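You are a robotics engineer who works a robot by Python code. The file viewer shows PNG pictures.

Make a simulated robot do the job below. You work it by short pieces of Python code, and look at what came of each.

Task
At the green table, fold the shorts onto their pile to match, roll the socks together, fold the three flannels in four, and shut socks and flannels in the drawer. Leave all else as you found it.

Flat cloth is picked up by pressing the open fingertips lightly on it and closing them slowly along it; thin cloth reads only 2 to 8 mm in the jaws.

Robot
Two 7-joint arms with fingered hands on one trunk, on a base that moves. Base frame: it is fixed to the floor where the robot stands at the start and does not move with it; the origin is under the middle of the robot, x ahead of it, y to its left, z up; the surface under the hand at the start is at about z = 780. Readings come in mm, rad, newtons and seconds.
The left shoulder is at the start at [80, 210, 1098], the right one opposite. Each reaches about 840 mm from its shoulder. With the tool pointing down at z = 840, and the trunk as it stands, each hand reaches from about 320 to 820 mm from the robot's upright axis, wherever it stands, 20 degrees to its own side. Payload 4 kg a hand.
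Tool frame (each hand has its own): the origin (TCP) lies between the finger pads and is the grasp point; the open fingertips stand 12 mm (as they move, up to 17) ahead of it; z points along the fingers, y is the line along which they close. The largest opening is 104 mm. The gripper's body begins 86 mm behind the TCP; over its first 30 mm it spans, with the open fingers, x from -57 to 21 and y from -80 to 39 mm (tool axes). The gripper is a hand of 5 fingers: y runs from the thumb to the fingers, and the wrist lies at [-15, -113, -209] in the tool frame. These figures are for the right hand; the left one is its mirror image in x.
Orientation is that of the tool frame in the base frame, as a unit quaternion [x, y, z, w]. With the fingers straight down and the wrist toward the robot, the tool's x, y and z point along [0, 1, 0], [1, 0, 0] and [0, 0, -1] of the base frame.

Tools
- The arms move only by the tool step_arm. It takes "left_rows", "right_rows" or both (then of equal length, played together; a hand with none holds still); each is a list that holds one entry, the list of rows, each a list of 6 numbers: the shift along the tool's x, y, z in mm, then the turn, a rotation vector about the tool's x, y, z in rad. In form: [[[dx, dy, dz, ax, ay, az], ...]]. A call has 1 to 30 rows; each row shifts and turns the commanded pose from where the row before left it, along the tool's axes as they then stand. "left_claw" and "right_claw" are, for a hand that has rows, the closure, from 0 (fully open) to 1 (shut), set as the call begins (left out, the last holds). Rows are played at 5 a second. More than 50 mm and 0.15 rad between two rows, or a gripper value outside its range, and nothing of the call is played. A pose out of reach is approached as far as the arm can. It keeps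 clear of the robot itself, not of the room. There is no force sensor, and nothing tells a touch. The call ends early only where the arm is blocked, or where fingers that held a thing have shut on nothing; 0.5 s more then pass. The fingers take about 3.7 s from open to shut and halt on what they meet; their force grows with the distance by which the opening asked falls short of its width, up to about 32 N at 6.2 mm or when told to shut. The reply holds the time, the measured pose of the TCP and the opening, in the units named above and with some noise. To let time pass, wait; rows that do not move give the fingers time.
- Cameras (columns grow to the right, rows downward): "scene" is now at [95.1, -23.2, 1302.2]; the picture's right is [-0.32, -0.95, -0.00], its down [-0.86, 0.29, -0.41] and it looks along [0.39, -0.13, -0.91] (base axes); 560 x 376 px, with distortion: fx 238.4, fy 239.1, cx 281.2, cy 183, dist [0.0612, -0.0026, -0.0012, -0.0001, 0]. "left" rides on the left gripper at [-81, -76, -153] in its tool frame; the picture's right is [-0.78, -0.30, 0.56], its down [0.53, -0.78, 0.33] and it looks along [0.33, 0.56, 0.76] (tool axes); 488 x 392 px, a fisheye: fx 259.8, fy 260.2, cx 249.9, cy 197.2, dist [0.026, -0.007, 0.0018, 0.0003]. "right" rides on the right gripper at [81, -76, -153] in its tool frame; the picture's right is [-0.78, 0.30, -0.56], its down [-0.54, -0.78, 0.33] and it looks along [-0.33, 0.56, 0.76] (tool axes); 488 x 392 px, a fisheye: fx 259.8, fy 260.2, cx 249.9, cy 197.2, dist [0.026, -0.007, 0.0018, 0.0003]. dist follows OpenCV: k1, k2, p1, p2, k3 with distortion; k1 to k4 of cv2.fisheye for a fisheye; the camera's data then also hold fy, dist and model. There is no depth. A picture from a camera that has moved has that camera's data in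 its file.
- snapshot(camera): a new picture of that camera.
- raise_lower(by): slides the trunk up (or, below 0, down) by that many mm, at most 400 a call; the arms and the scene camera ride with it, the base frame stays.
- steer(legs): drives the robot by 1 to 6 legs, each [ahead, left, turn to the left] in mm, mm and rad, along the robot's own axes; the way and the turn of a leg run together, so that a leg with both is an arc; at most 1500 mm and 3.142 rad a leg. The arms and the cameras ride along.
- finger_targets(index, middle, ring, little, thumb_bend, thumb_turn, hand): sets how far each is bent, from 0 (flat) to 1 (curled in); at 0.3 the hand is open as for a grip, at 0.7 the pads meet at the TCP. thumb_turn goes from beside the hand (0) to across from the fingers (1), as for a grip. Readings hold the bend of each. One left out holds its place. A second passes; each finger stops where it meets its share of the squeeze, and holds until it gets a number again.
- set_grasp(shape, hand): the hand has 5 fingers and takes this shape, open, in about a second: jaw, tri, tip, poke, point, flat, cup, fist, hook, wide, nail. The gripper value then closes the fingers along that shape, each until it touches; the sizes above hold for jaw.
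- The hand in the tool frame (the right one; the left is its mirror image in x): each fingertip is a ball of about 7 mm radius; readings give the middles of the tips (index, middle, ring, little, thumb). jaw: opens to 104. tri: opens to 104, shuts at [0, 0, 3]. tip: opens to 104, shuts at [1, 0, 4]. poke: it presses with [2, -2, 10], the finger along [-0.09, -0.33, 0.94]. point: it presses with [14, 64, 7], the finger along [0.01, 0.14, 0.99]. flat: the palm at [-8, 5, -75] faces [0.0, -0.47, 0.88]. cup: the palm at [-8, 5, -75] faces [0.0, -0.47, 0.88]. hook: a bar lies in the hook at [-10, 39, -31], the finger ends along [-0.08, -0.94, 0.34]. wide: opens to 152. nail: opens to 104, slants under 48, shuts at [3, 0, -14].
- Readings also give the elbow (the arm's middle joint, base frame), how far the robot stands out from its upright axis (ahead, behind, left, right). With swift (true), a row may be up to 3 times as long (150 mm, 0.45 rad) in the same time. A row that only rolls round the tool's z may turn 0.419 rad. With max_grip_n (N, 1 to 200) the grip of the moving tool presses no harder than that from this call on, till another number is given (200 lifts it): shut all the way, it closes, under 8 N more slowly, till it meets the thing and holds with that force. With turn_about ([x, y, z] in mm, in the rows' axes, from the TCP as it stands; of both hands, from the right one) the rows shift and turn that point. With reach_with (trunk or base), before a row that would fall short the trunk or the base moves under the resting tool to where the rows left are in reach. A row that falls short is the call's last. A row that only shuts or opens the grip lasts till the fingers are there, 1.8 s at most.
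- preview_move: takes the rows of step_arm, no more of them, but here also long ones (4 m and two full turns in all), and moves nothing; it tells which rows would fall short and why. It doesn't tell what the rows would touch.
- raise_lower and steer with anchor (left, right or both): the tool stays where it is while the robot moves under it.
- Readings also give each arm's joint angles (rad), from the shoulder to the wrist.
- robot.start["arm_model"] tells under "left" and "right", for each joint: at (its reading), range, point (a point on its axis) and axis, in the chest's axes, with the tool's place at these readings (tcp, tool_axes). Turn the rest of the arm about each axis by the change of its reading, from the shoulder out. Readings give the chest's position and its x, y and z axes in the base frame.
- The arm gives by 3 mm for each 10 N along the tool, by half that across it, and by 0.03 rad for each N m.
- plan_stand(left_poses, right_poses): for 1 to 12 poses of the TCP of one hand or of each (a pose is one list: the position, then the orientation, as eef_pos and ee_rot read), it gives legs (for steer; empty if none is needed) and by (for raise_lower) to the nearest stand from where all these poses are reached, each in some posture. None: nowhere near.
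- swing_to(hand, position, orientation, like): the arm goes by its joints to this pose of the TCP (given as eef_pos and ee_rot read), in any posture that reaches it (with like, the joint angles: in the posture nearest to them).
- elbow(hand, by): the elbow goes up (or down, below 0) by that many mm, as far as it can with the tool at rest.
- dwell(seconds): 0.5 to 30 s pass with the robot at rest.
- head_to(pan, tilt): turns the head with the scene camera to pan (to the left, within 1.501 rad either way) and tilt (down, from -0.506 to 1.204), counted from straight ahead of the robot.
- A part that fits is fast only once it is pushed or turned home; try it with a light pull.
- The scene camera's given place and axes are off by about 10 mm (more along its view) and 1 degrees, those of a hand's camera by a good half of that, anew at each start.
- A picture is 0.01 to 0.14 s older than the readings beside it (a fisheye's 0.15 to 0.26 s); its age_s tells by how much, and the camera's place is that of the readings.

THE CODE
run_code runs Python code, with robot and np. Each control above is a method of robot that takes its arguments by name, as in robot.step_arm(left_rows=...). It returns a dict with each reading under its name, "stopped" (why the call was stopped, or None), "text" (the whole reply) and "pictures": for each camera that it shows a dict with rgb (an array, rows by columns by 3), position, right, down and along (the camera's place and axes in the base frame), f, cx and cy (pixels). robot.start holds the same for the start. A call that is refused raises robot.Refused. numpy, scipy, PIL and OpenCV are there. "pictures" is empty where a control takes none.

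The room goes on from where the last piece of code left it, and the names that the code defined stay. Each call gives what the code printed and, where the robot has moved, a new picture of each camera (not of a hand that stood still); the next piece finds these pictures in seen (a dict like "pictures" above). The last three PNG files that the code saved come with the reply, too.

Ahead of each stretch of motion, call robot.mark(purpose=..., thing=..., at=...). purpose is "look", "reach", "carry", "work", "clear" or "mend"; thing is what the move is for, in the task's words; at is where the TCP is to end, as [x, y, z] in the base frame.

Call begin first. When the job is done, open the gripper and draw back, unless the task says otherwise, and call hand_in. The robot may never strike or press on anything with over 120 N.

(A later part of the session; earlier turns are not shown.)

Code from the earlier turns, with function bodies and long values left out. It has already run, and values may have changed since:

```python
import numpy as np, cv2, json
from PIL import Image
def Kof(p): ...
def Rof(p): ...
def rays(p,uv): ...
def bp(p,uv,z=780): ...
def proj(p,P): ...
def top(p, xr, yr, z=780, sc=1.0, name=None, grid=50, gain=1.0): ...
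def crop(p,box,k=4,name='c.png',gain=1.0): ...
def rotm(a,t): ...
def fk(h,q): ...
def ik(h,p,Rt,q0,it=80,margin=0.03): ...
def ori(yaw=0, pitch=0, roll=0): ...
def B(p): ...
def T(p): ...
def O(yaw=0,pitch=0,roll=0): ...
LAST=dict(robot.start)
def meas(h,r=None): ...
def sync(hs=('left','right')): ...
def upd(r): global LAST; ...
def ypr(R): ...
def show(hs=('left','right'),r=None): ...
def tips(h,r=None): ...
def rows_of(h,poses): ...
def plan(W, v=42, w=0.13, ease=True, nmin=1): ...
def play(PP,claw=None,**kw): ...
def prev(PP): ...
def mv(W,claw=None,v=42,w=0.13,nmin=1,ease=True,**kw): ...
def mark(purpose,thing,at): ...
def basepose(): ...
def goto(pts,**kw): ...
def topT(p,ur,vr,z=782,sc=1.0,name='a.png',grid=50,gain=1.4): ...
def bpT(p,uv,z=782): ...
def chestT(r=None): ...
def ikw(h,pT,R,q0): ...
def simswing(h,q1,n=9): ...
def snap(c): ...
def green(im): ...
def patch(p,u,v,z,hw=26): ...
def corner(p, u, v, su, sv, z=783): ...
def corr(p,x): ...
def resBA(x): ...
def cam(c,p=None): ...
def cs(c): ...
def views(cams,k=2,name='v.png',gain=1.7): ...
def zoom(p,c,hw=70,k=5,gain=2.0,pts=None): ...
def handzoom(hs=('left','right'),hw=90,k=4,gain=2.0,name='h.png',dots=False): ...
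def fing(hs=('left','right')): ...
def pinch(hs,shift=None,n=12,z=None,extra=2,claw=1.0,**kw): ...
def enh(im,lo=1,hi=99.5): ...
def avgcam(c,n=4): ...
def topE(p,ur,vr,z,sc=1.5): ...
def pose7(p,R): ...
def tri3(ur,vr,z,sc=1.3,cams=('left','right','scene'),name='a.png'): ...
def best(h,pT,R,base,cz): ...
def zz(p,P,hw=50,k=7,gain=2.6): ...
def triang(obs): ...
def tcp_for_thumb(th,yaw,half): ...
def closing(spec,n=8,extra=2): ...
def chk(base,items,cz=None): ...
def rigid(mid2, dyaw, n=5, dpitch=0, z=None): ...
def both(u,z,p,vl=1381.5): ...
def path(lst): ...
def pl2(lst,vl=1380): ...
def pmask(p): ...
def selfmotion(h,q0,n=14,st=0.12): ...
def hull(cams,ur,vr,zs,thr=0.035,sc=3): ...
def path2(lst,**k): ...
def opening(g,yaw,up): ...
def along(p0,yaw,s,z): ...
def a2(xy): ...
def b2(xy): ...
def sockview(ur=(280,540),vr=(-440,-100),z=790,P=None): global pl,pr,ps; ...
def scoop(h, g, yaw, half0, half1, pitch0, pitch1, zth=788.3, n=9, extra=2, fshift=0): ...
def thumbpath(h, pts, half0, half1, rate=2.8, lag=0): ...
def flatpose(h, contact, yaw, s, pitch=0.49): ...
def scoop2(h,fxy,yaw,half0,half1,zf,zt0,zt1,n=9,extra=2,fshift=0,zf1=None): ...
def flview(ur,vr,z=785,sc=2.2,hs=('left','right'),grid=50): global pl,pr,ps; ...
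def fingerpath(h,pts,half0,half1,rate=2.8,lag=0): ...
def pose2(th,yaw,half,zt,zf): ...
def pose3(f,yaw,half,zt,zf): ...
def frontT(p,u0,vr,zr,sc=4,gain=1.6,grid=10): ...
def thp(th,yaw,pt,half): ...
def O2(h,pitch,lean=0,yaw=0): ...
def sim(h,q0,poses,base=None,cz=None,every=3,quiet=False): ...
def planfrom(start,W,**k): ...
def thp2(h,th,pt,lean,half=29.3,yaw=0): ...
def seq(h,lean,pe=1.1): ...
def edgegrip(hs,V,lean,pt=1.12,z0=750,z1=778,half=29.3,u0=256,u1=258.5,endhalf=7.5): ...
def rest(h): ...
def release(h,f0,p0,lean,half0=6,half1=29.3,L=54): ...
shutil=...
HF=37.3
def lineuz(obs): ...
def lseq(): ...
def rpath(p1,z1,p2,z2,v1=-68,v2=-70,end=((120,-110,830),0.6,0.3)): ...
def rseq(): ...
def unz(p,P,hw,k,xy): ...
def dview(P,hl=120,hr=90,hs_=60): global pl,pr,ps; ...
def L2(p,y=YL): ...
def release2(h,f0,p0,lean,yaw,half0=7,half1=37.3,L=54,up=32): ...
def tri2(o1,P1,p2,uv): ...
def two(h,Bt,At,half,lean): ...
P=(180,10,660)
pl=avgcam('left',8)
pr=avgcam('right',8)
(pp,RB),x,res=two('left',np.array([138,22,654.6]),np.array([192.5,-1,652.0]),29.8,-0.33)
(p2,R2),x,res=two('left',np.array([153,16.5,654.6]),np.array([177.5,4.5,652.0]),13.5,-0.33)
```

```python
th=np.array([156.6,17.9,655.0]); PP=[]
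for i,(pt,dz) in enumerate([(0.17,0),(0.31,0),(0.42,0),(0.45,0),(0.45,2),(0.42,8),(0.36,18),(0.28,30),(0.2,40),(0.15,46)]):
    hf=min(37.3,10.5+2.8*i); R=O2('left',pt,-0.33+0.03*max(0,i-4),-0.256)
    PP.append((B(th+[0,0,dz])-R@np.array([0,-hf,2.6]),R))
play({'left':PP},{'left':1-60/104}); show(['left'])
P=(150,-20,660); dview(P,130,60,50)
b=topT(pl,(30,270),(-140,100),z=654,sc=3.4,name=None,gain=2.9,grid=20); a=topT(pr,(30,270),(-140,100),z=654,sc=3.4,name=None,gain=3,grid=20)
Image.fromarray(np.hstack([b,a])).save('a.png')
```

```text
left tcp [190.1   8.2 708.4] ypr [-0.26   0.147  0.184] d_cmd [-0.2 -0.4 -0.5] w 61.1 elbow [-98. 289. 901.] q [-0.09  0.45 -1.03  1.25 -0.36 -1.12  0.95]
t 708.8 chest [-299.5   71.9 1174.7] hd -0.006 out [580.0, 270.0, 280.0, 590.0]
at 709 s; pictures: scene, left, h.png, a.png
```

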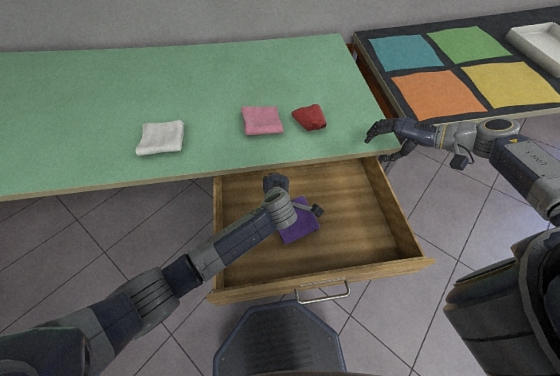

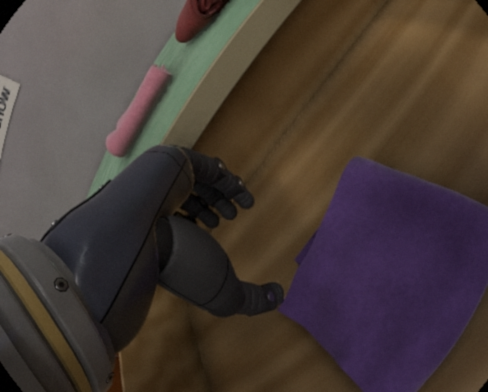

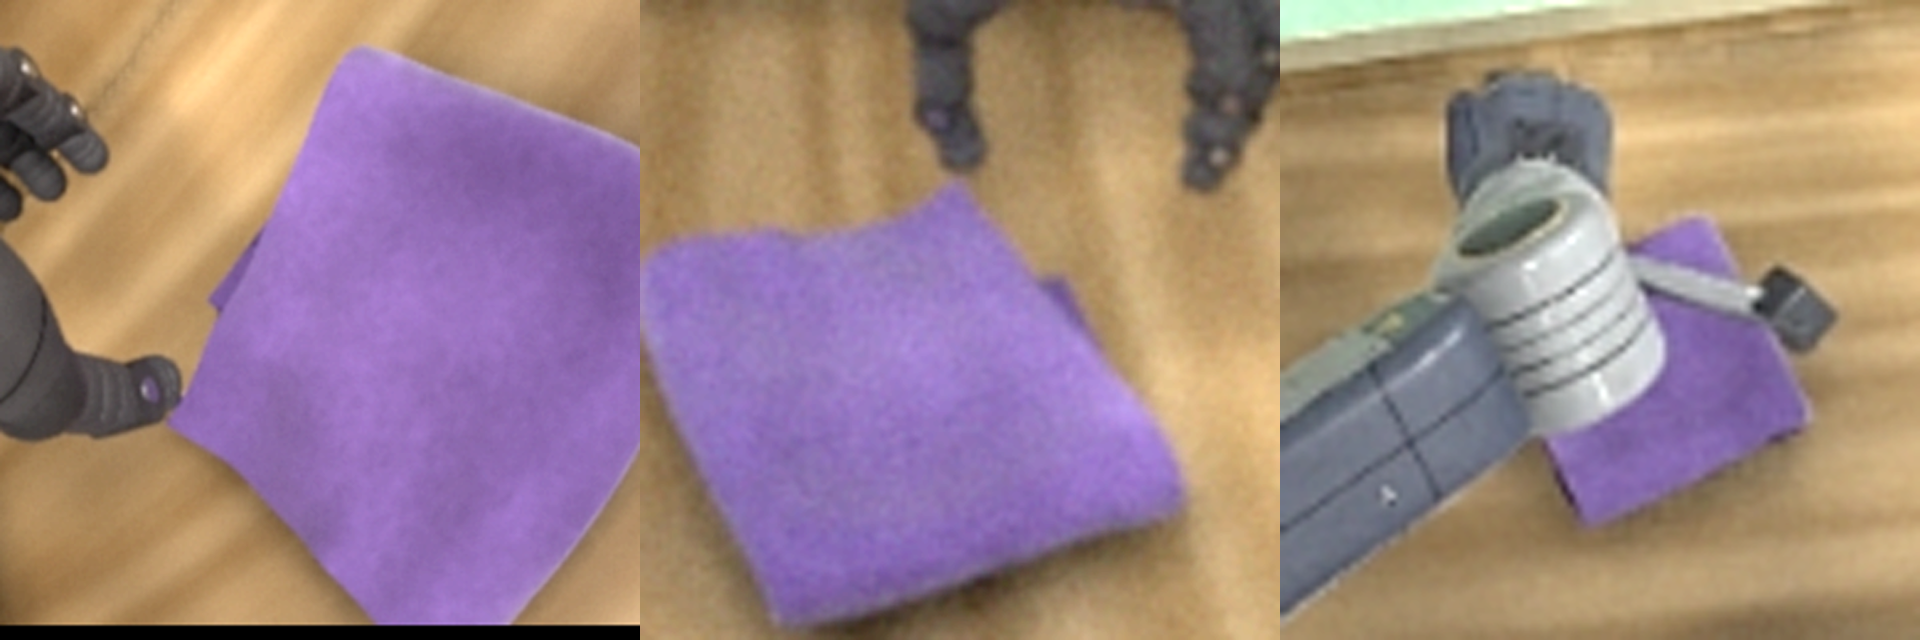

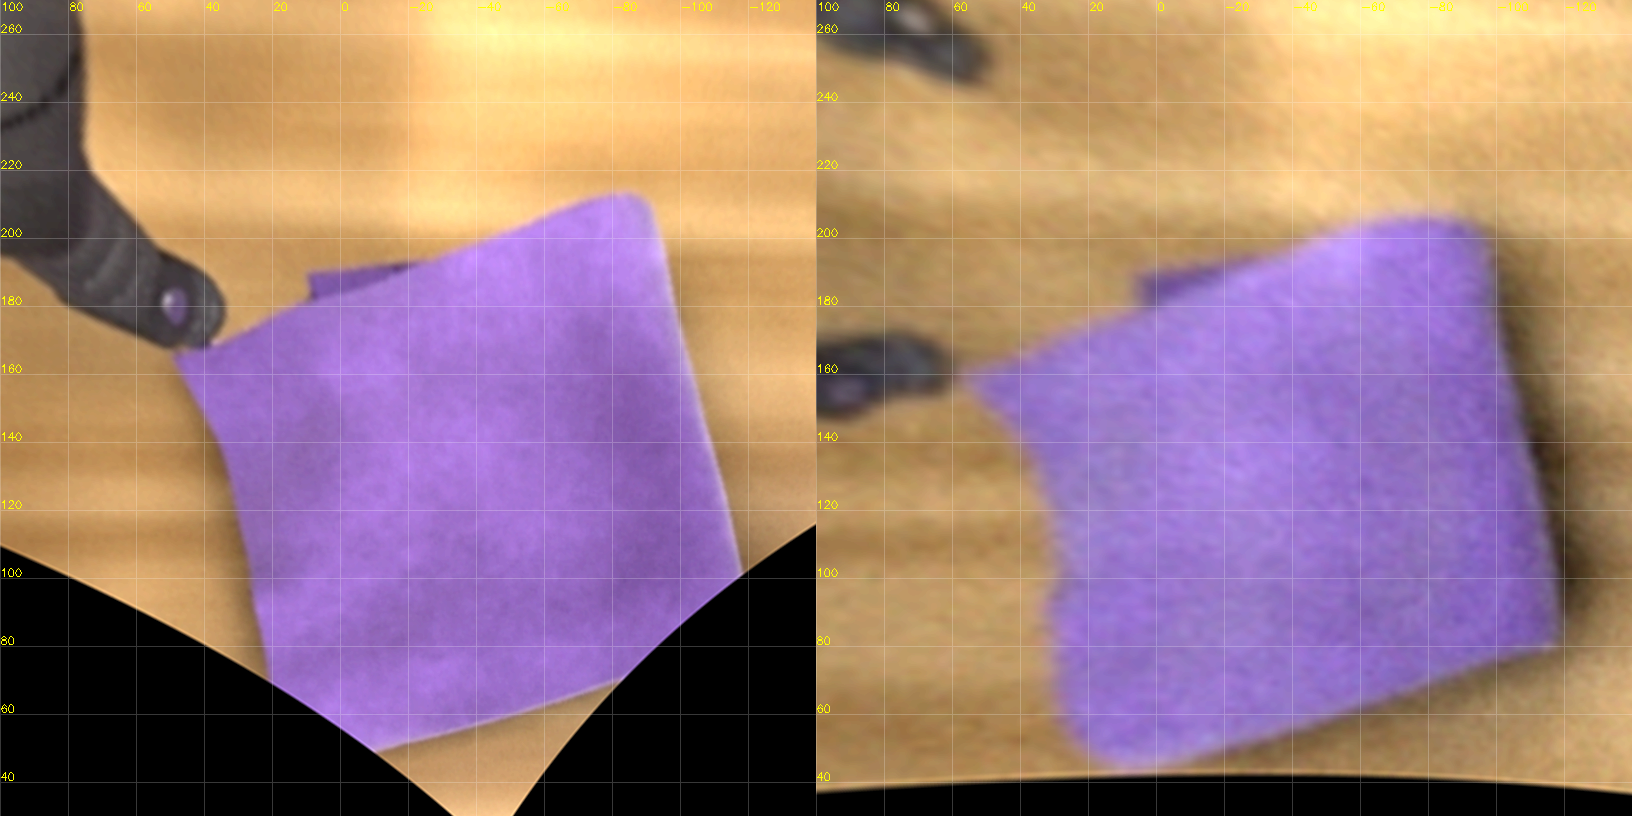

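```python
flview((320,540),(250,470),z=792,sc=2.6,hs=())
LN=0.05
W={'left':[((188,40,790),O2('left',0.2,-0.05,-0.2)),thp2('left',(270,220,850),0.45,LN,HF),thp2('left',(396,359,828),0.6,LN,HF),thp2('left',(398,359,808),0.6,LN,HF)]}
PP=plan(W,v=36,w=0.13)
nx=[thp2('left',(285,359,799),0.6,LN,HF),thp2('left',(283,359,819),0.62,LN,HF),thp2('left',(236,359,820),0.75,LN,HF),thp2('left',(213,359,787),0.9,LN,HF),thp2('left',(226,359,756),0.95,LN,HF),((264,359,795),O2('left',0.95,LN)),((264,125,803),O2('left',0.9,LN)),((235,125,765),O2('left',0.72,LN)),((210,125,722),O2('left',0.6,LN)),((172,125,666),O2('left',0.5,LN))]
P3=planfrom({'left':W['left'][-1]},{'left':nx})
print(sim('left',LAST['left_joint angles'],PP['left']+P3['left'],every=3))
prev({'left':PP['left']+P3['left']})
```

```text
left 2 [188.  35. 783.] [ 0.09  0.37 -1.01  1.57 -0.31 -1.19  0.8 ] el [-123.  308.  891.] e 0.0 m 0.82
   left 5 [220. 110. 839.] [ 0.34  0.28 -0.96  1.77 -0.29 -1.11  0.61] el [-159.  322.  883.] e 0.0 m 0.8
   left 8 [278. 188. 865.] [ 0.51  0.33 -0.87  1.73 -0.13 -0.95  0.47] el [-153.  338.  887.] e 0.0 m 0.83
   left 11 [341. 268. 868.] [ 0.64  0.45 -0.82  1.54  0.08 -0.72  0.32] el [-133.  365.  899.] e 0.0 m 1.03
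   left 14 [407. 344. 860.] [ 0.69  0.66 -0.85  1.19  0.38 -0.45  0.15] el [-95. 405. 930.] e 0.1 m 1.16
   left 17 [408. 359. 829.] [ 0.74  0.65 -0.91  1.1   0.47 -0.29  0.07] el [-103.  409.  928.] e 0.0 m 1.06
   left 20 [312. 359. 841.] [ 1.15  0.36 -1.1   1.53  0.51 -0.43 -0.15] el [-196.  380.  891.] e 0.0 m 0.71
   left 23 [237. 359. 803.] [ 1.63 -0.23 -0.95  1.48  1.64 -0.71 -1.88] el [-232.  203.  885.] e 0.0 m 0.24
   left 26 [268. 278. 800.] [ 1.63 -0.33 -1.14  1.44  1.75 -0.53 -2.09] el [-232.  176.  894.] e 0.1 m 0.23
   left 29 [270. 159. 803.] [ 1.6  -0.64 -1.14  1.4   1.79 -0.49 -2.45] el [-234.   96.  940.] e 0.1 m 0.27
   left 32 [223. 125. 744.] [ 1.39 -0.66 -1.07  1.43  1.62 -0.22 -2.26] el [-272.   99.  943.] e 0.3 m 0.47
   left 35 [172. 125. 666.] [ 1.33 -0.66 -0.92  1.33  1.64 -0.23 -2.3 ] el [-283.  100.  945.] e 0.0 m 0.49
(array([ 1.32979208, -0.65706915, -0.91844199,  1.33410988,  1.63754434,
       -0.22953345, -2.30101637]), np.float64(0.15), np.float64(0.3))
every row is in reach
at 709 s; pictures: scene, a.png
```

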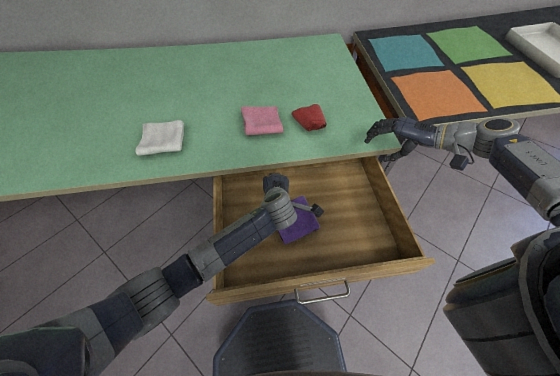

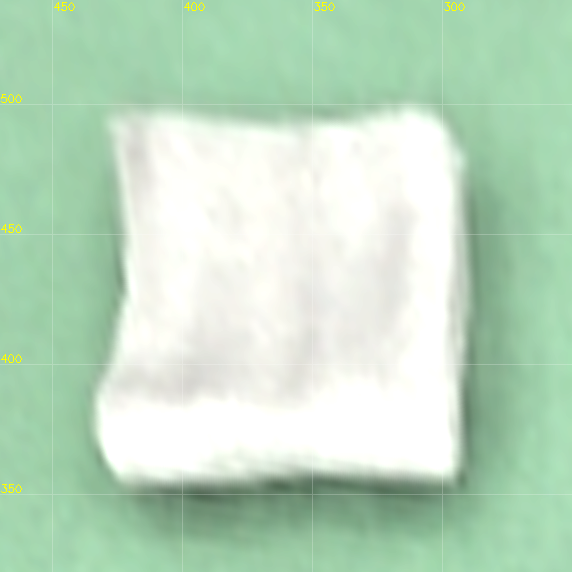

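```python
def wseq(LN,PG=0.95):
    W={'left':[((188,40,790),O2('left',0.2,-0.05,-0.2)),thp2('left',(270,220,850),0.45,LN,HF),thp2('left',(396,359,828),0.6,LN,HF),thp2('left',(398,359,808),0.6,LN,HF)]}
    nx=[thp2('left',(285,359,799),0.6,LN,HF),thp2('left',(283,359,819),0.62,LN,HF),thp2('left',(236,359,820),0.75,LN,HF),thp2('left',(213,359,787),0.9,LN,HF),thp2('left',(226,359,756),PG,LN,HF),((264,359,795),O2('left',PG,LN)),((264,300,805),O2('left',0.8,LN)),((264,112,803),O2('left',0.75,LN)),((235,112,765),O2('left',0.68,LN)),((210,112,722),O2('left',0.6,LN)),((172,112,666),O2('left',0.5,LN))]
    return W,nx
for LN in (-0.05,0.12,0.17):
    W,nx=wseq(LN); PP=plan(W,v=36,w=0.13); P3=planfrom({'left':W['left'][-1]},{'left':nx},v=20,w=0.07)
    q,_,_=sim('left',LAST['left_joint angles'],PP['left'],quiet=True)
    print(LN,sim('left',q,P3['left'],every=5)[1:])
```

```text
left 4 [342. 359. 823.] [ 0.92  0.4  -0.96  1.4   0.15 -0.39  0.14] el [-168.  378.  894.] e 0.0 m 0.95
   left 9 [264. 359. 847.] [ 1.68 -0.07 -1.31  1.69  0.79 -0.43 -0.91] el [-237.  255.  876.] e 0.1 m 0.19
   left 14 [262. 359. 793.] [ 1.65 -0.17 -1.13  1.38  1.94 -0.53 -2.18] el [-234.  222.  881.] e 0.2 m 0.21
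   left 19 [265. 267. 805.] [ 1.4  -0.28 -1.14  1.57  1.26 -0.2  -1.58] el [-255.  195.  889.] e 0.0 m 0.47
   left 24 [269. 168. 804.] [ 1.43 -0.42 -1.36  1.5   1.17  0.02 -1.62] el [-258.  160.  903.] e 0.0 m 0.44
   left 29 [239. 112. 771.] [ 1.31 -0.48 -1.36  1.42  1.15  0.18 -1.63] el [-276.  150.  911.] e 0.0 m 0.55
   left 34 [187. 112. 688.] [ 1.11 -0.44 -1.19  1.32  1.17  0.25 -1.55] el [-297.  172.  906.] e 0.0 m 0.71
   left 36 [172. 112. 666.] [ 1.06 -0.43 -1.15  1.28  1.16  0.27 -1.52] el [-301.  177.  905.] e 0.1 m 0.72
-0.05 (np.float64(0.19), np.float64(0.2))
   left 4 [342. 359. 823.] [ 1.03  0.48 -1.06  1.34  0.73 -0.36 -0.22] el [-168.  404.  905.] e 0.0 m 0.84
   left 9 [264. 359. 847.] [ 1.73  0.18 -1.47  1.63  1.1  -0.42 -0.84] el [-248.  332.  879.] e 0.0 m 0.14
   left 14 [262. 359. 793.] [ 1.83 -0.02 -1.36  1.33  1.97 -0.61 -1.98] el [-237.  268.  875.] e 0.2 m 0.04
   left 19 [265. 267. 805.] [ 1.61 -0.31 -1.18  1.55  1.27 -0.49 -1.54] el [-235.  184.  891.] e 0.0 m 0.26
   left 24 [269. 168. 804.] [ 1.53 -0.49 -1.26  1.52  1.21 -0.3  -1.65] el [-246.  139.  912.] e 0.0 m 0.34
   left 29 [239. 112. 771.] [ 1.35 -0.53 -1.23  1.47  1.29 -0.12 -1.74] el [-273.  135.  919.] e 0.2 m 0.51
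   left 34 [187. 112. 688.] [ 0.96 -0.34 -1.07  1.36  1.46  0.09 -1.63] el [-298.  204.  895.] e 0.3 m 0.81
   left 36 [172. 112. 666.] [ 0.85 -0.32 -1.    1.33  1.41  0.13 -1.53] el [-302.  216.  893.] e 0.1 m 0.83
0.12 (np.float64(0.04), np.float64(0.3))
   left 4 [342. 359. 823.] [ 1.04  0.5  -1.06  1.32  0.91 -0.36 -0.36] el [-167.  408.  907.] e 0.0 m 0.83
   left 9 [264. 359. 847.] [ 1.62  0.15 -1.29  1.61  1.2  -0.51 -0.94] el [-241.  322.  877.] e 0.0 m 0.25
   left 14 [262. 359. 793.] [ 1.77  0.08 -1.39  1.3   2.1  -0.59 -1.99] el [-243.  298.  875.] e 0.1 m 0.1
   left 19 [265. 267. 805.] [ 1.65 -0.29 -1.21  1.53  1.29 -0.55 -1.51] el [-232.  191.  889.] e 0.0 m 0.21
   left 24 [269. 168. 804.] [ 1.55 -0.48 -1.26  1.52  1.21 -0.37 -1.61] el [-243.  141.  911.] e 0.0 m 0.31
   left 29 [239. 112. 771.] [ 1.38 -0.54 -1.2   1.47  1.25 -0.22 -1.7 ] el [-269.  129.  922.] e 0.1 m 0.48
   left 34 [187. 112. 688.] [ 1.2  -0.5  -1.02  1.36  1.47 -0.17 -1.85] el [-293.  146.  917.] e 0.2 m 0.65
   left 36 [172. 112. 666.] [ 1.18 -0.51 -0.96  1.33  1.54 -0.18 -1.93] el [-296.  144.  919.] e 0.2 m 0.64
0.17 (np.float64(0.03), np.float64(0.3))
at 709 s; pictures: none, as the robot has not moved
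```

```python
LN=0.0
W,nx=wseq(LN); PP=plan(W,v=36,w=0.13); P3=planfrom({'left':W['left'][-1]},{'left':nx})
if prev({'left':PP['left']+P3['left']}):
    mark('reach','white flannel',(428,359,822))
    play(PP)
    mv({'left':[thp2('left',(398,359,798.6),0.6,LN,HF)]},v=4,ease=False)
    print(tips('left')[4])
    mark('work','white flannel',(314,359,822))
    mv({'left':[thp2('left',(284,359,798.8),0.6,LN,HF)]},v=20)
    show(['left']); print(tips('left')[4])
    flview((200,440),(250,460),z=792,sc=2.6,hs=('left',))
```

```text
every row is in reach
[397.69213099 359.55686175 799.57894572]
left tcp [314.  359.2 823.5] ypr [-0.005  0.599  0.005] d_cmd [0.7 0.2 1.5] w 61.1 elbow [-197.  373.  889.] q [ 1.12  0.34 -1.09  1.49  0.37 -0.41 -0.08]
t 715.5 chest [-300.2   72.7 1174.8] hd -0.006 out [660.0, 270.0, 360.0, 590.0]
[284.06917108 359.3709601  799.19443415]
at 715 s; pictures: scene, left, a.png
```

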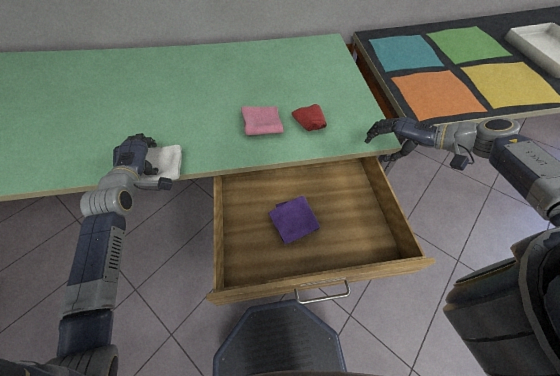

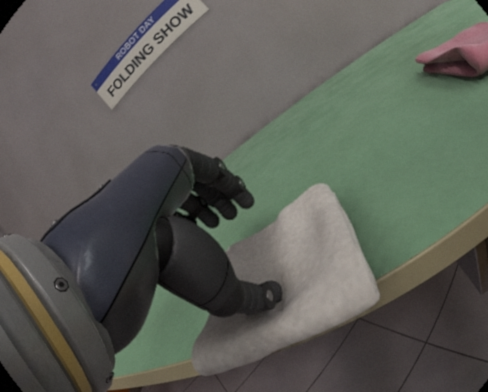

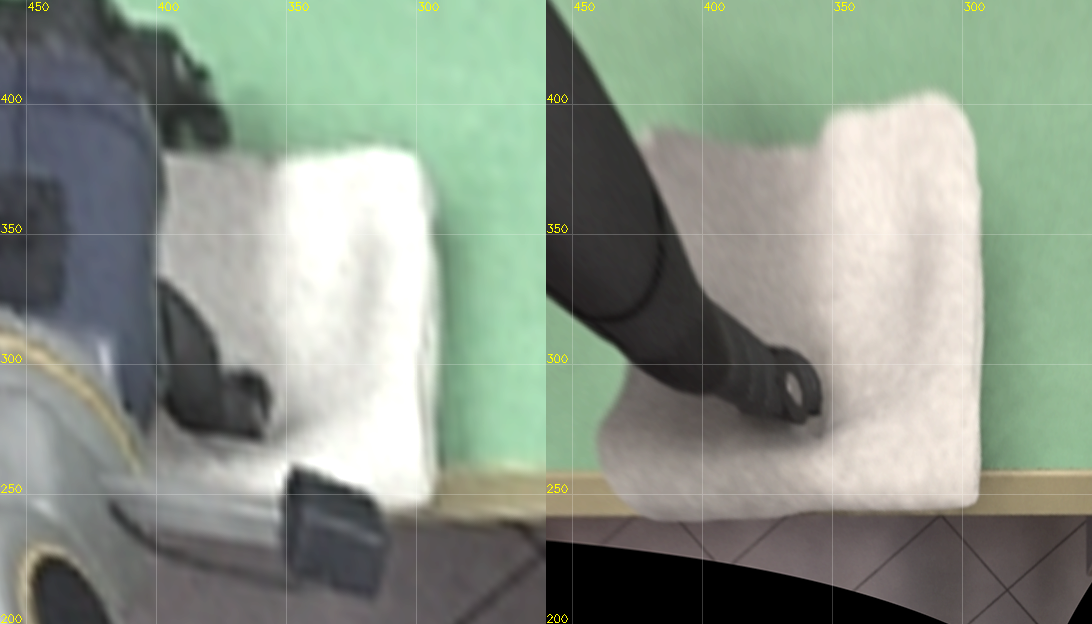

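```python
mark('reach','white flannel',(262,359,795))
PG=1.0
PP=plan({'left':[thp2('left',(281,359,798.8),0.6,LN,HF),thp2('left',(281,359,819),0.62,LN,HF),thp2('left',(234,358,821),0.76,LN,HF),thp2('left',(211,357,788),0.92,LN,HF),thp2('left',(226,357,759),PG,LN,HF)]},v=20,w=0.1)
P3=planfrom({'left':thp2('left',(226,357,759),PG,LN,HF)},{'left':nx[5:]})
if prev({'left':PP['left']+P3['left']}):
    play(PP); show(['left']); fing(['left'])
    pl=avgcam('left'); ps=avgcam('scene')
    a=frontT(pl,244,(270,450),(730,840),5,2.0); b=topT(ps,(200,420),(250,470),z=792,sc=2.5,name=None,gain=1.2)
    H=max(a.shape[0],b.shape[0]); Image.fromarray(np.hstack([np.pad(a,((0,H-a.shape[0]),(0,0),(0,0))),b])).save('a.png')
```

```text
every row is in reach
left tcp [243.4 357.5 792.2] ypr [-0.01   1.     0.013] d_cmd [-0.6  0.5  0.4] w 61.1 elbow [-238.  211.  884.] q [ 1.57 -0.21 -0.94  1.38  1.94 -0.69 -2.19]
t 718.0 chest [-300.1   72.6 1174.7] hd -0.006 out [580.0, 270.0, 350.0, 590.0]
left bend [0.47, 0.46, 0.47, 0.47, 0.47, 0.99] tips(tool) [[-6.4, 37.3, 4.1], [10.4, 38.3, 3.8], [0.0, -38.4, 3.2]] tipz [821.3 822.5 823.4 758.2]
at 718 s; pictures: scene, left, a.png
```

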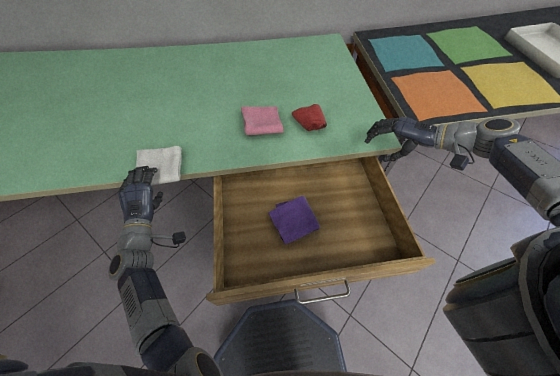

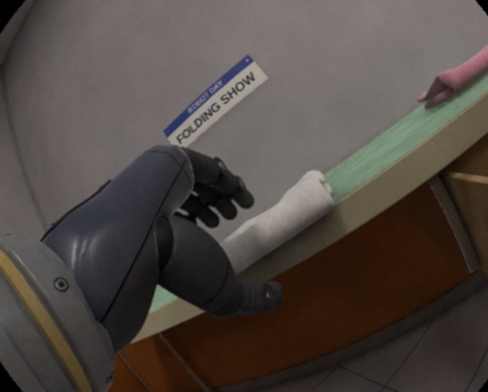

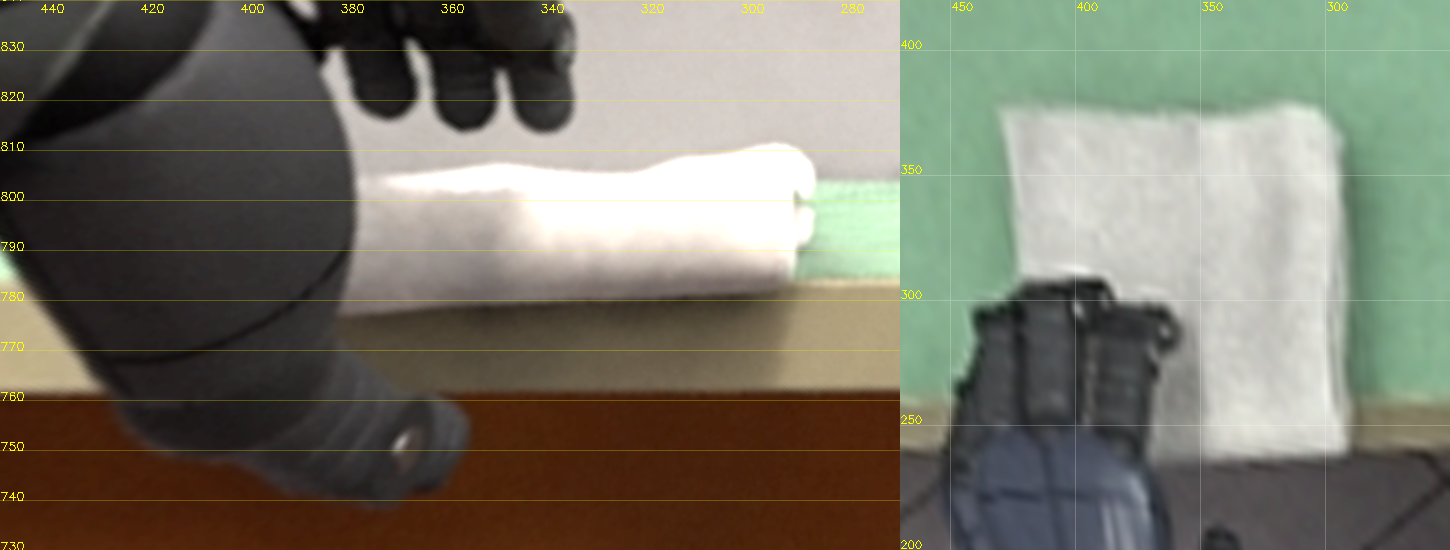

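```python
edgegrip(('left',),{'left':358},LN,pt=PG,z0=764,z1=784,half=HF,u0=253,u1=259,endhalf=9.5)
handzoom(('left',),hw=100,k=4,gain=2.0)
flview((200,420),(250,470),z=792,sc=2.5,hs=())
```

```text
left tcp [261.9 358.8 796.3] ypr [-0.016  1.005  0.018] d_cmd [-0.   0.8  2.9] w 0.0 elbow [-241.  246.  877.] q [ 1.53 -0.1  -1.05  1.34  2.13 -0.58 -2.28]
t 724.1 chest [-300.8   72.3 1174.8] hd -0.006 out [580.0, 270.0, 360.0, 590.0]
left bend [0.67, 0.69, 0.71, 0.72, 0.67, 1.0] tips(tool) [[-6.1, 5.3, 5.0], [8.8, 6.8, 5.7], [0.4, -14.5, 4.1]] tipz [798.  799.1 796.8 781.9]
at 724 s; pictures: scene, left, h.png, a.png
```

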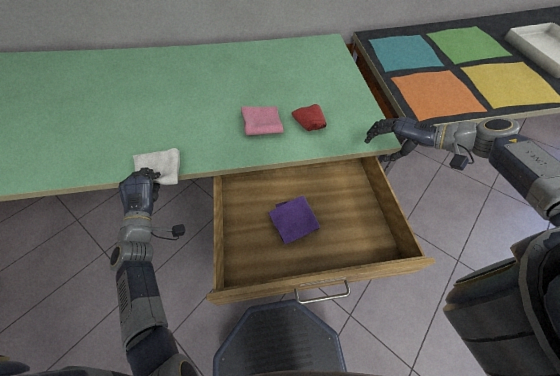

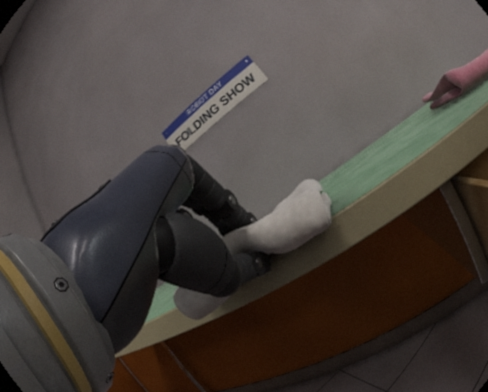

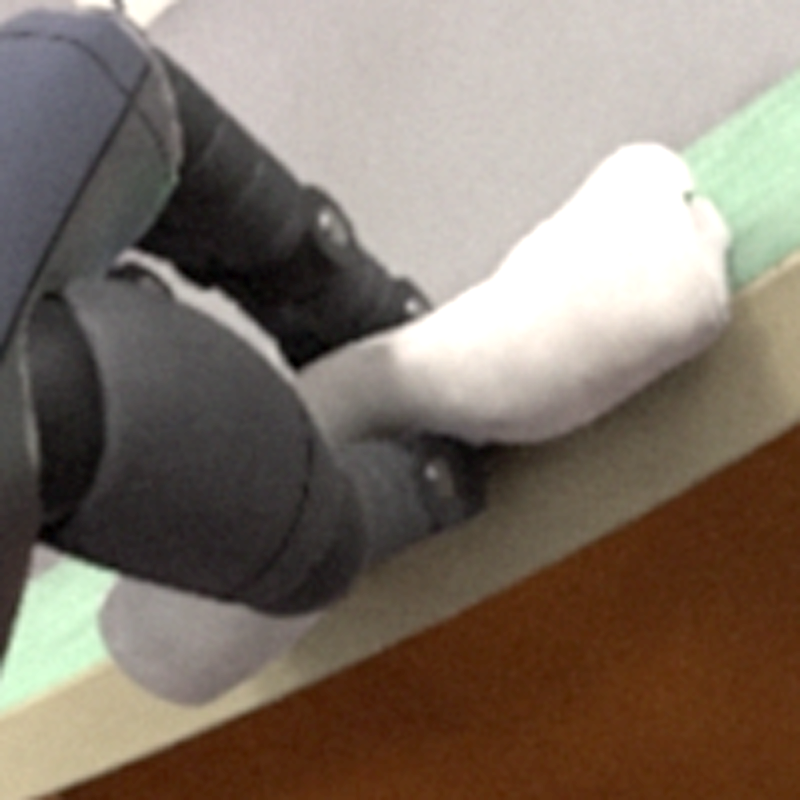

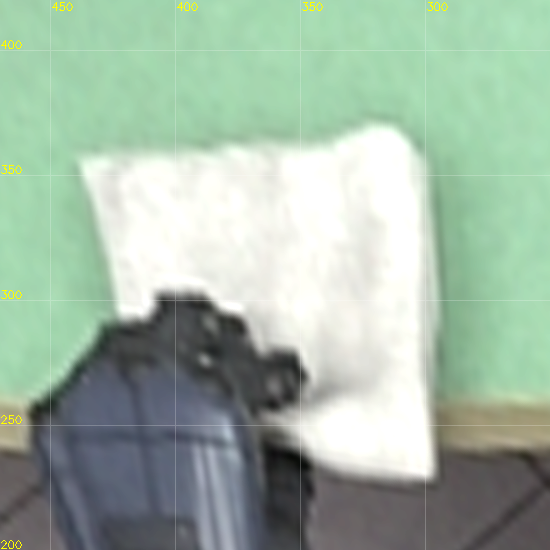

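```python
mark('carry','white flannel',(172,112,666))
upd(robot.finger_targets(index=0.75,middle=0.75,ring=0.56,little=0.56,thumb_bend=0.75,hand='left'))
show(['left']); print(LAST['left_bend'],LAST['left_fingertips'])
handzoom(('left',),hw=100,k=4,gain=2.0); shutil.copy('h.png','b.png')
PP=plan({'left':[((265,335,803),O2('left',0.93,LN)),((265,112,803),O2('left',0.8,LN))]},v=22,w=0.1)
if abs(LAST['left_fingertips'][0][1]-LAST['left_fingertips'][4][1])<24 and prev(PP):
    play(PP); show(['left']); print(LAST['left_bend'],LAST['left_fingertips'])
    dview((300,112,790),120,70,50)
```

```text
left tcp [261.9 357.7 793.3] ypr [-0.01   1.     0.013] d_cmd [-0.  -0.3 -0.1] w 11.7 elbow [-240.  245.  877.] q [ 1.53 -0.1  -1.05  1.33  2.13 -0.58 -2.27]
t 725.4 chest [-300.2   72.5 1174.8] hd -0.006 out [590.0, 270.0, 360.0, 590.0]
[0.58, 0.68, 0.56, 0.56, 0.69, 1.0] [[-6.7, 15.8, 6.7], [10.7, 9.3, 2.7], [27.2, 25.5, -0.2], [42.4, 28.1, -12.5], [0.2, -9.7, 3.3]]
at 726 s; pictures: scene, left, h.png, b.png
```

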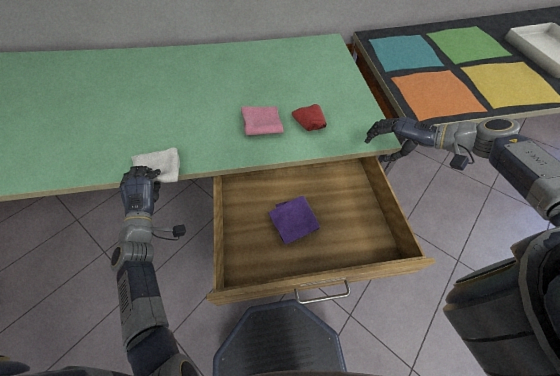

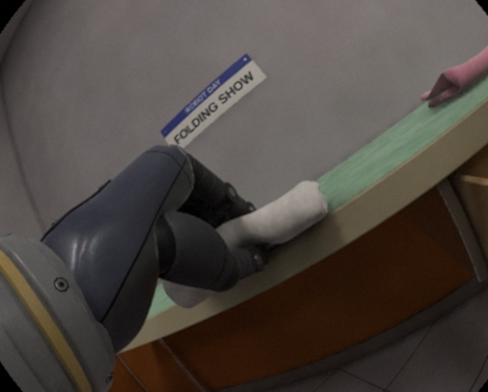

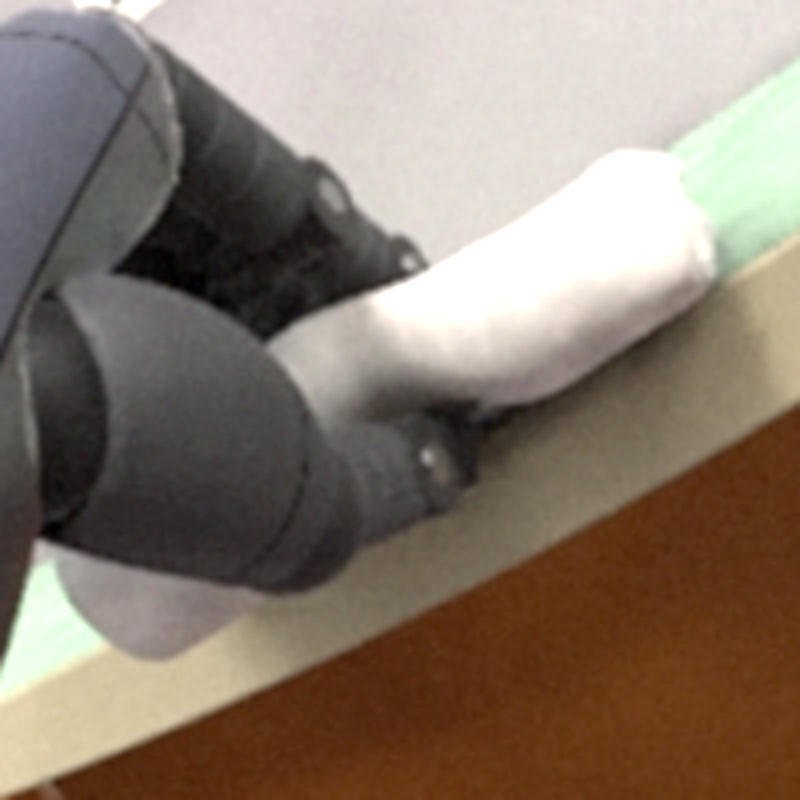

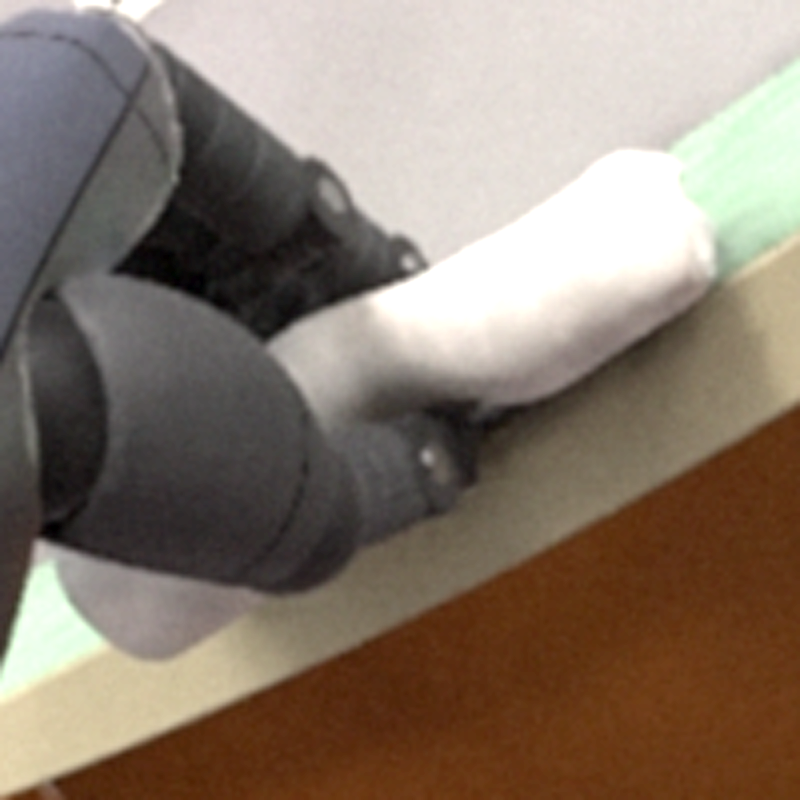

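```python
upd(robot.finger_targets(index=0.72,hand='left'))
print(LAST['left_bend'],LAST['left_fingertips'],LAST['left_gripper_width'])
if prev(PP):
    play(PP); show(['left']); print(LAST['left_bend'],LAST['left_fingertips'])
    dview((300,112,790),120,70,50)
```

```text
[0.56, 0.69, 0.56, 0.56, 0.69, 1.0] [[-7.0, 17.0, 6.8], [10.8, 10.5, 2.0], [27.2, 25.5, -0.2], [42.4, 28.1, -12.5], [-1.5, -8.9, 2.7]] 12.0
every row is in reach
left tcp [264.5 112.2 802.5] ypr [-0.004  0.8    0.01 ] d_cmd [-0.5  0.2 -0.5] w 12.0 elbow [-247.   75.  960.] q [ 1.54 -0.74 -1.2   1.42  1.88 -0.27 -2.66]
t 729.6 chest [-299.9   71.5 1175.4] hd -0.006 out [600.0, 270.0, 280.0, 590.0]
[0.57, 0.7, 0.56, 0.56, 0.69, 1.0] [[-6.0, 15.4, 7.7], [10.2, 8.9, 1.8], [27.2, 25.5, -0.2], [42.4, 28.1, -12.5], [-0.5, -9.7, 2.8]]
at 730 s; pictures: scene, left, h.png
```

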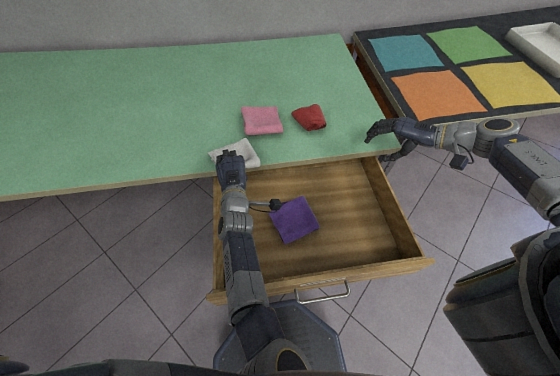

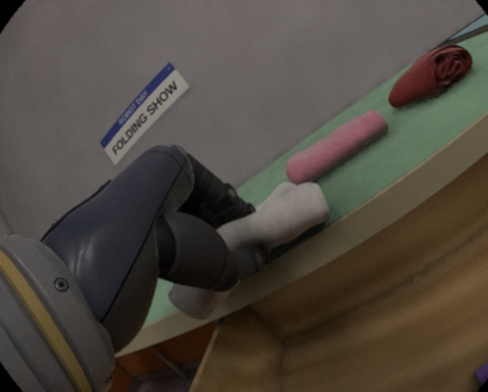

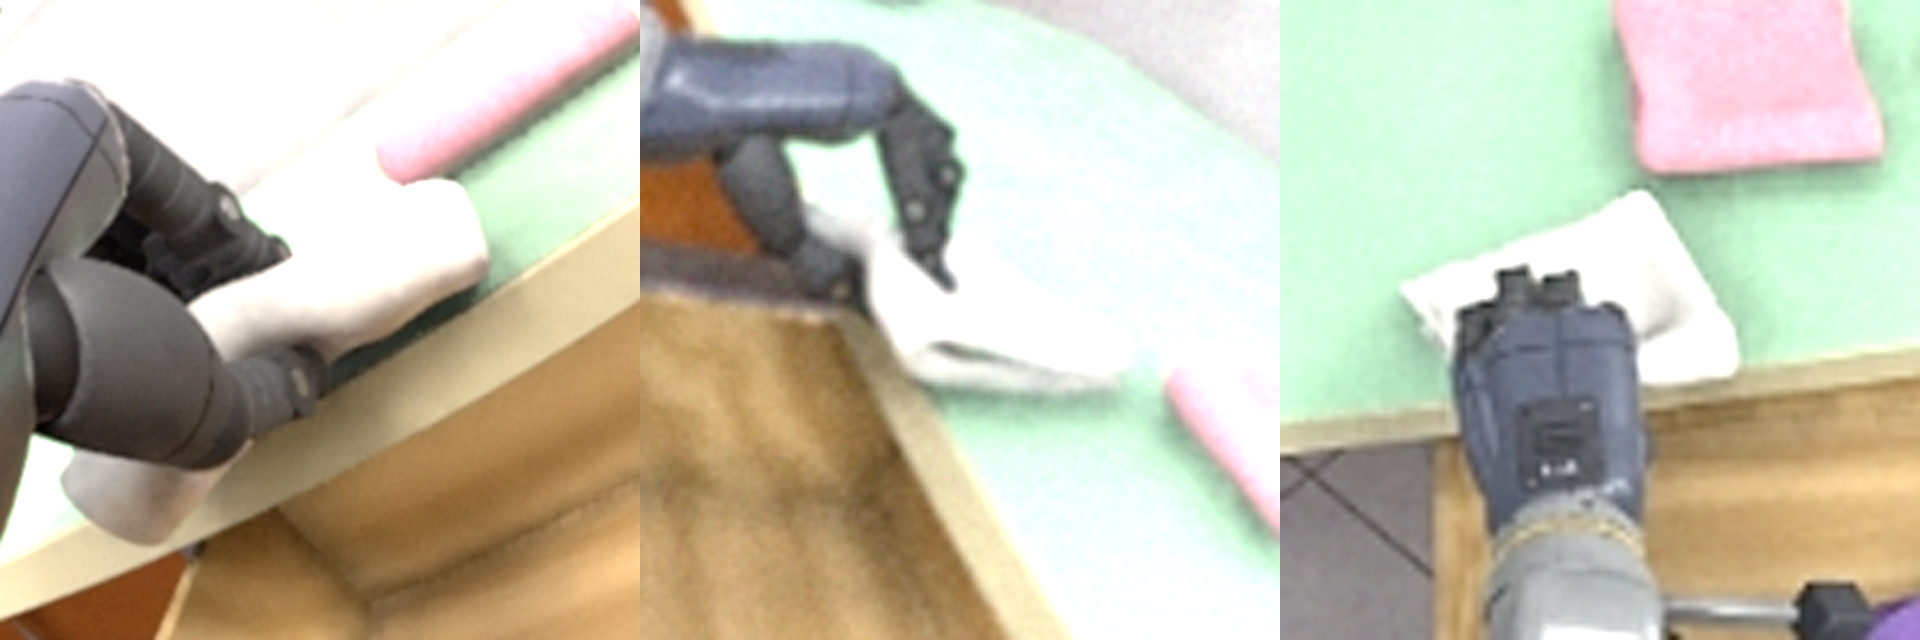

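```python
a=topT(ps,(200,440),(0,240),z=794,sc=3,name=None,gain=1.2,grid=20); b=topT(pr,(200,440),(0,240),z=794,sc=3,name=None,gain=1.8,grid=20)
Image.fromarray(np.hstack([a,b])).save('a.png')
WD=[((240,108,780),O2('left',0.72,LN,-0.05)),((216,108,730),O2('left',0.62,LN,-0.05)),((196,108,694),O2('left',0.55,LN,-0.03))]
WE=[((178,108,666),O2('left',0.5,LN,0))]
PP=plan({'left':WD+WE},v=18); print(sim('left',LAST['left_joint angles'],PP['left'],every=2)); prev(PP)
q,_,_=sim('left',LAST['left_joint angles'],PP['left'],quiet=True); c,A=chestT(); print(np.round([T(A@x+c) for x in fk('left',q)[2]]))
```

```text
left 1 [247. 109. 789.] [ 1.43 -0.66 -1.21  1.45  1.86 -0.17 -2.52] el [-266.   99.  942.] e 0.1 m 0.44
   left 3 [229. 108. 760.] [ 1.34 -0.59 -1.19  1.44  1.85 -0.1  -2.44] el [-279.  118.  931.] e 0.2 m 0.53
   left 5 [216. 108. 729.] [ 1.34 -0.6  -1.13  1.39  1.85 -0.11 -2.46] el [-280.  115.  933.] e 0.0 m 0.53
   left 7 [199. 108. 700.] [ 1.36 -0.66 -1.05  1.34  1.85 -0.16 -2.54] el [-278.   99.  944.] e 0.0 m 0.46
   left 9 [183. 108. 673.] [ 1.41 -0.72 -0.96  1.29  1.86 -0.22 -2.65] el [-270.   81.  958.] e 0.0 m 0.35
   left 10 [178. 108. 666.] [ 1.43 -0.74 -0.94  1.28  1.87 -0.24 -2.68] el [-268.   77.  962.] e 0.3 m 0.33
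(array([ 1.4258336 , -0.73836575, -0.94017548,  1.27825716,  1.86912723,
       -0.23843126, -2.67632007]), np.float64(0.33), np.float64(0.3))
every row is in reach
[[-221.  283. 1246.]
 [-221.  283. 1176.]
 [-230.  223. 1109.]
 [-268.   77.  962.]
 [-185.  102.  916.]
 [ -22.  123.  795.]
 [  42.  123.  766.]]
at 730 s; pictures: scene, a.png
```

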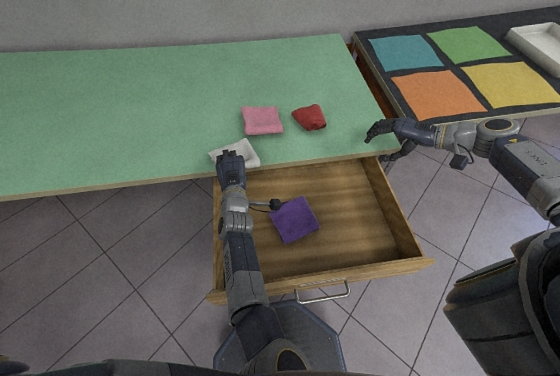

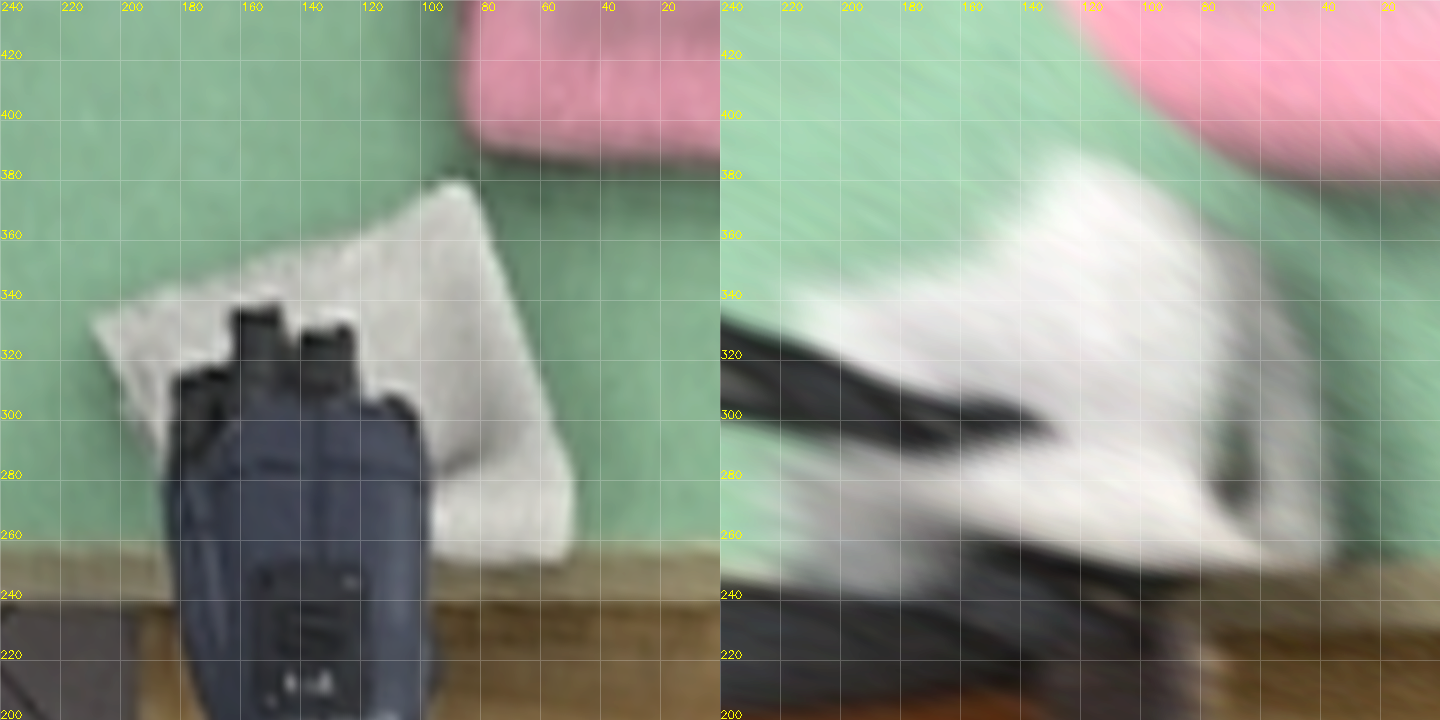

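```python
YW=-0.2
WD=[((246,103,792),O2('left',0.75,LN,YW)),((218,99,752),O2('left',0.66,LN,YW)),((200,97,708),O2('left',0.58,LN,YW)),((190,96,680),O2('left',0.55,LN,YW))]
PP=plan({'left':WD},v=15,w=0.08)
if prev(PP):
    play(PP); show(['left']); print(LAST['left_fingertips'])
    dview((230,110,670),130,70,60)
```

```text
every row is in reach
left tcp [189.6  95.9 679.3] ypr [-0.201  0.55   0.001] d_cmd [-0.4 -0.1 -0.7] w 12.0 elbow [-292.  197.  896.] q [ 1.05 -0.35 -1.12  1.32  1.92 -0.03 -2.26]
t 732.6 chest [-300.2   72.  1174.6] hd -0.006 out [580.0, 270.0, 300.0, 590.0]
[[-6.0, 15.4, 7.7], [9.6, 8.0, 1.5], [28.5, 24.9, -0.2], [42.4, 28.1, -12.5], [-0.5, -9.7, 2.8]]
at 733 s; pictures: scene, left, h.png
```

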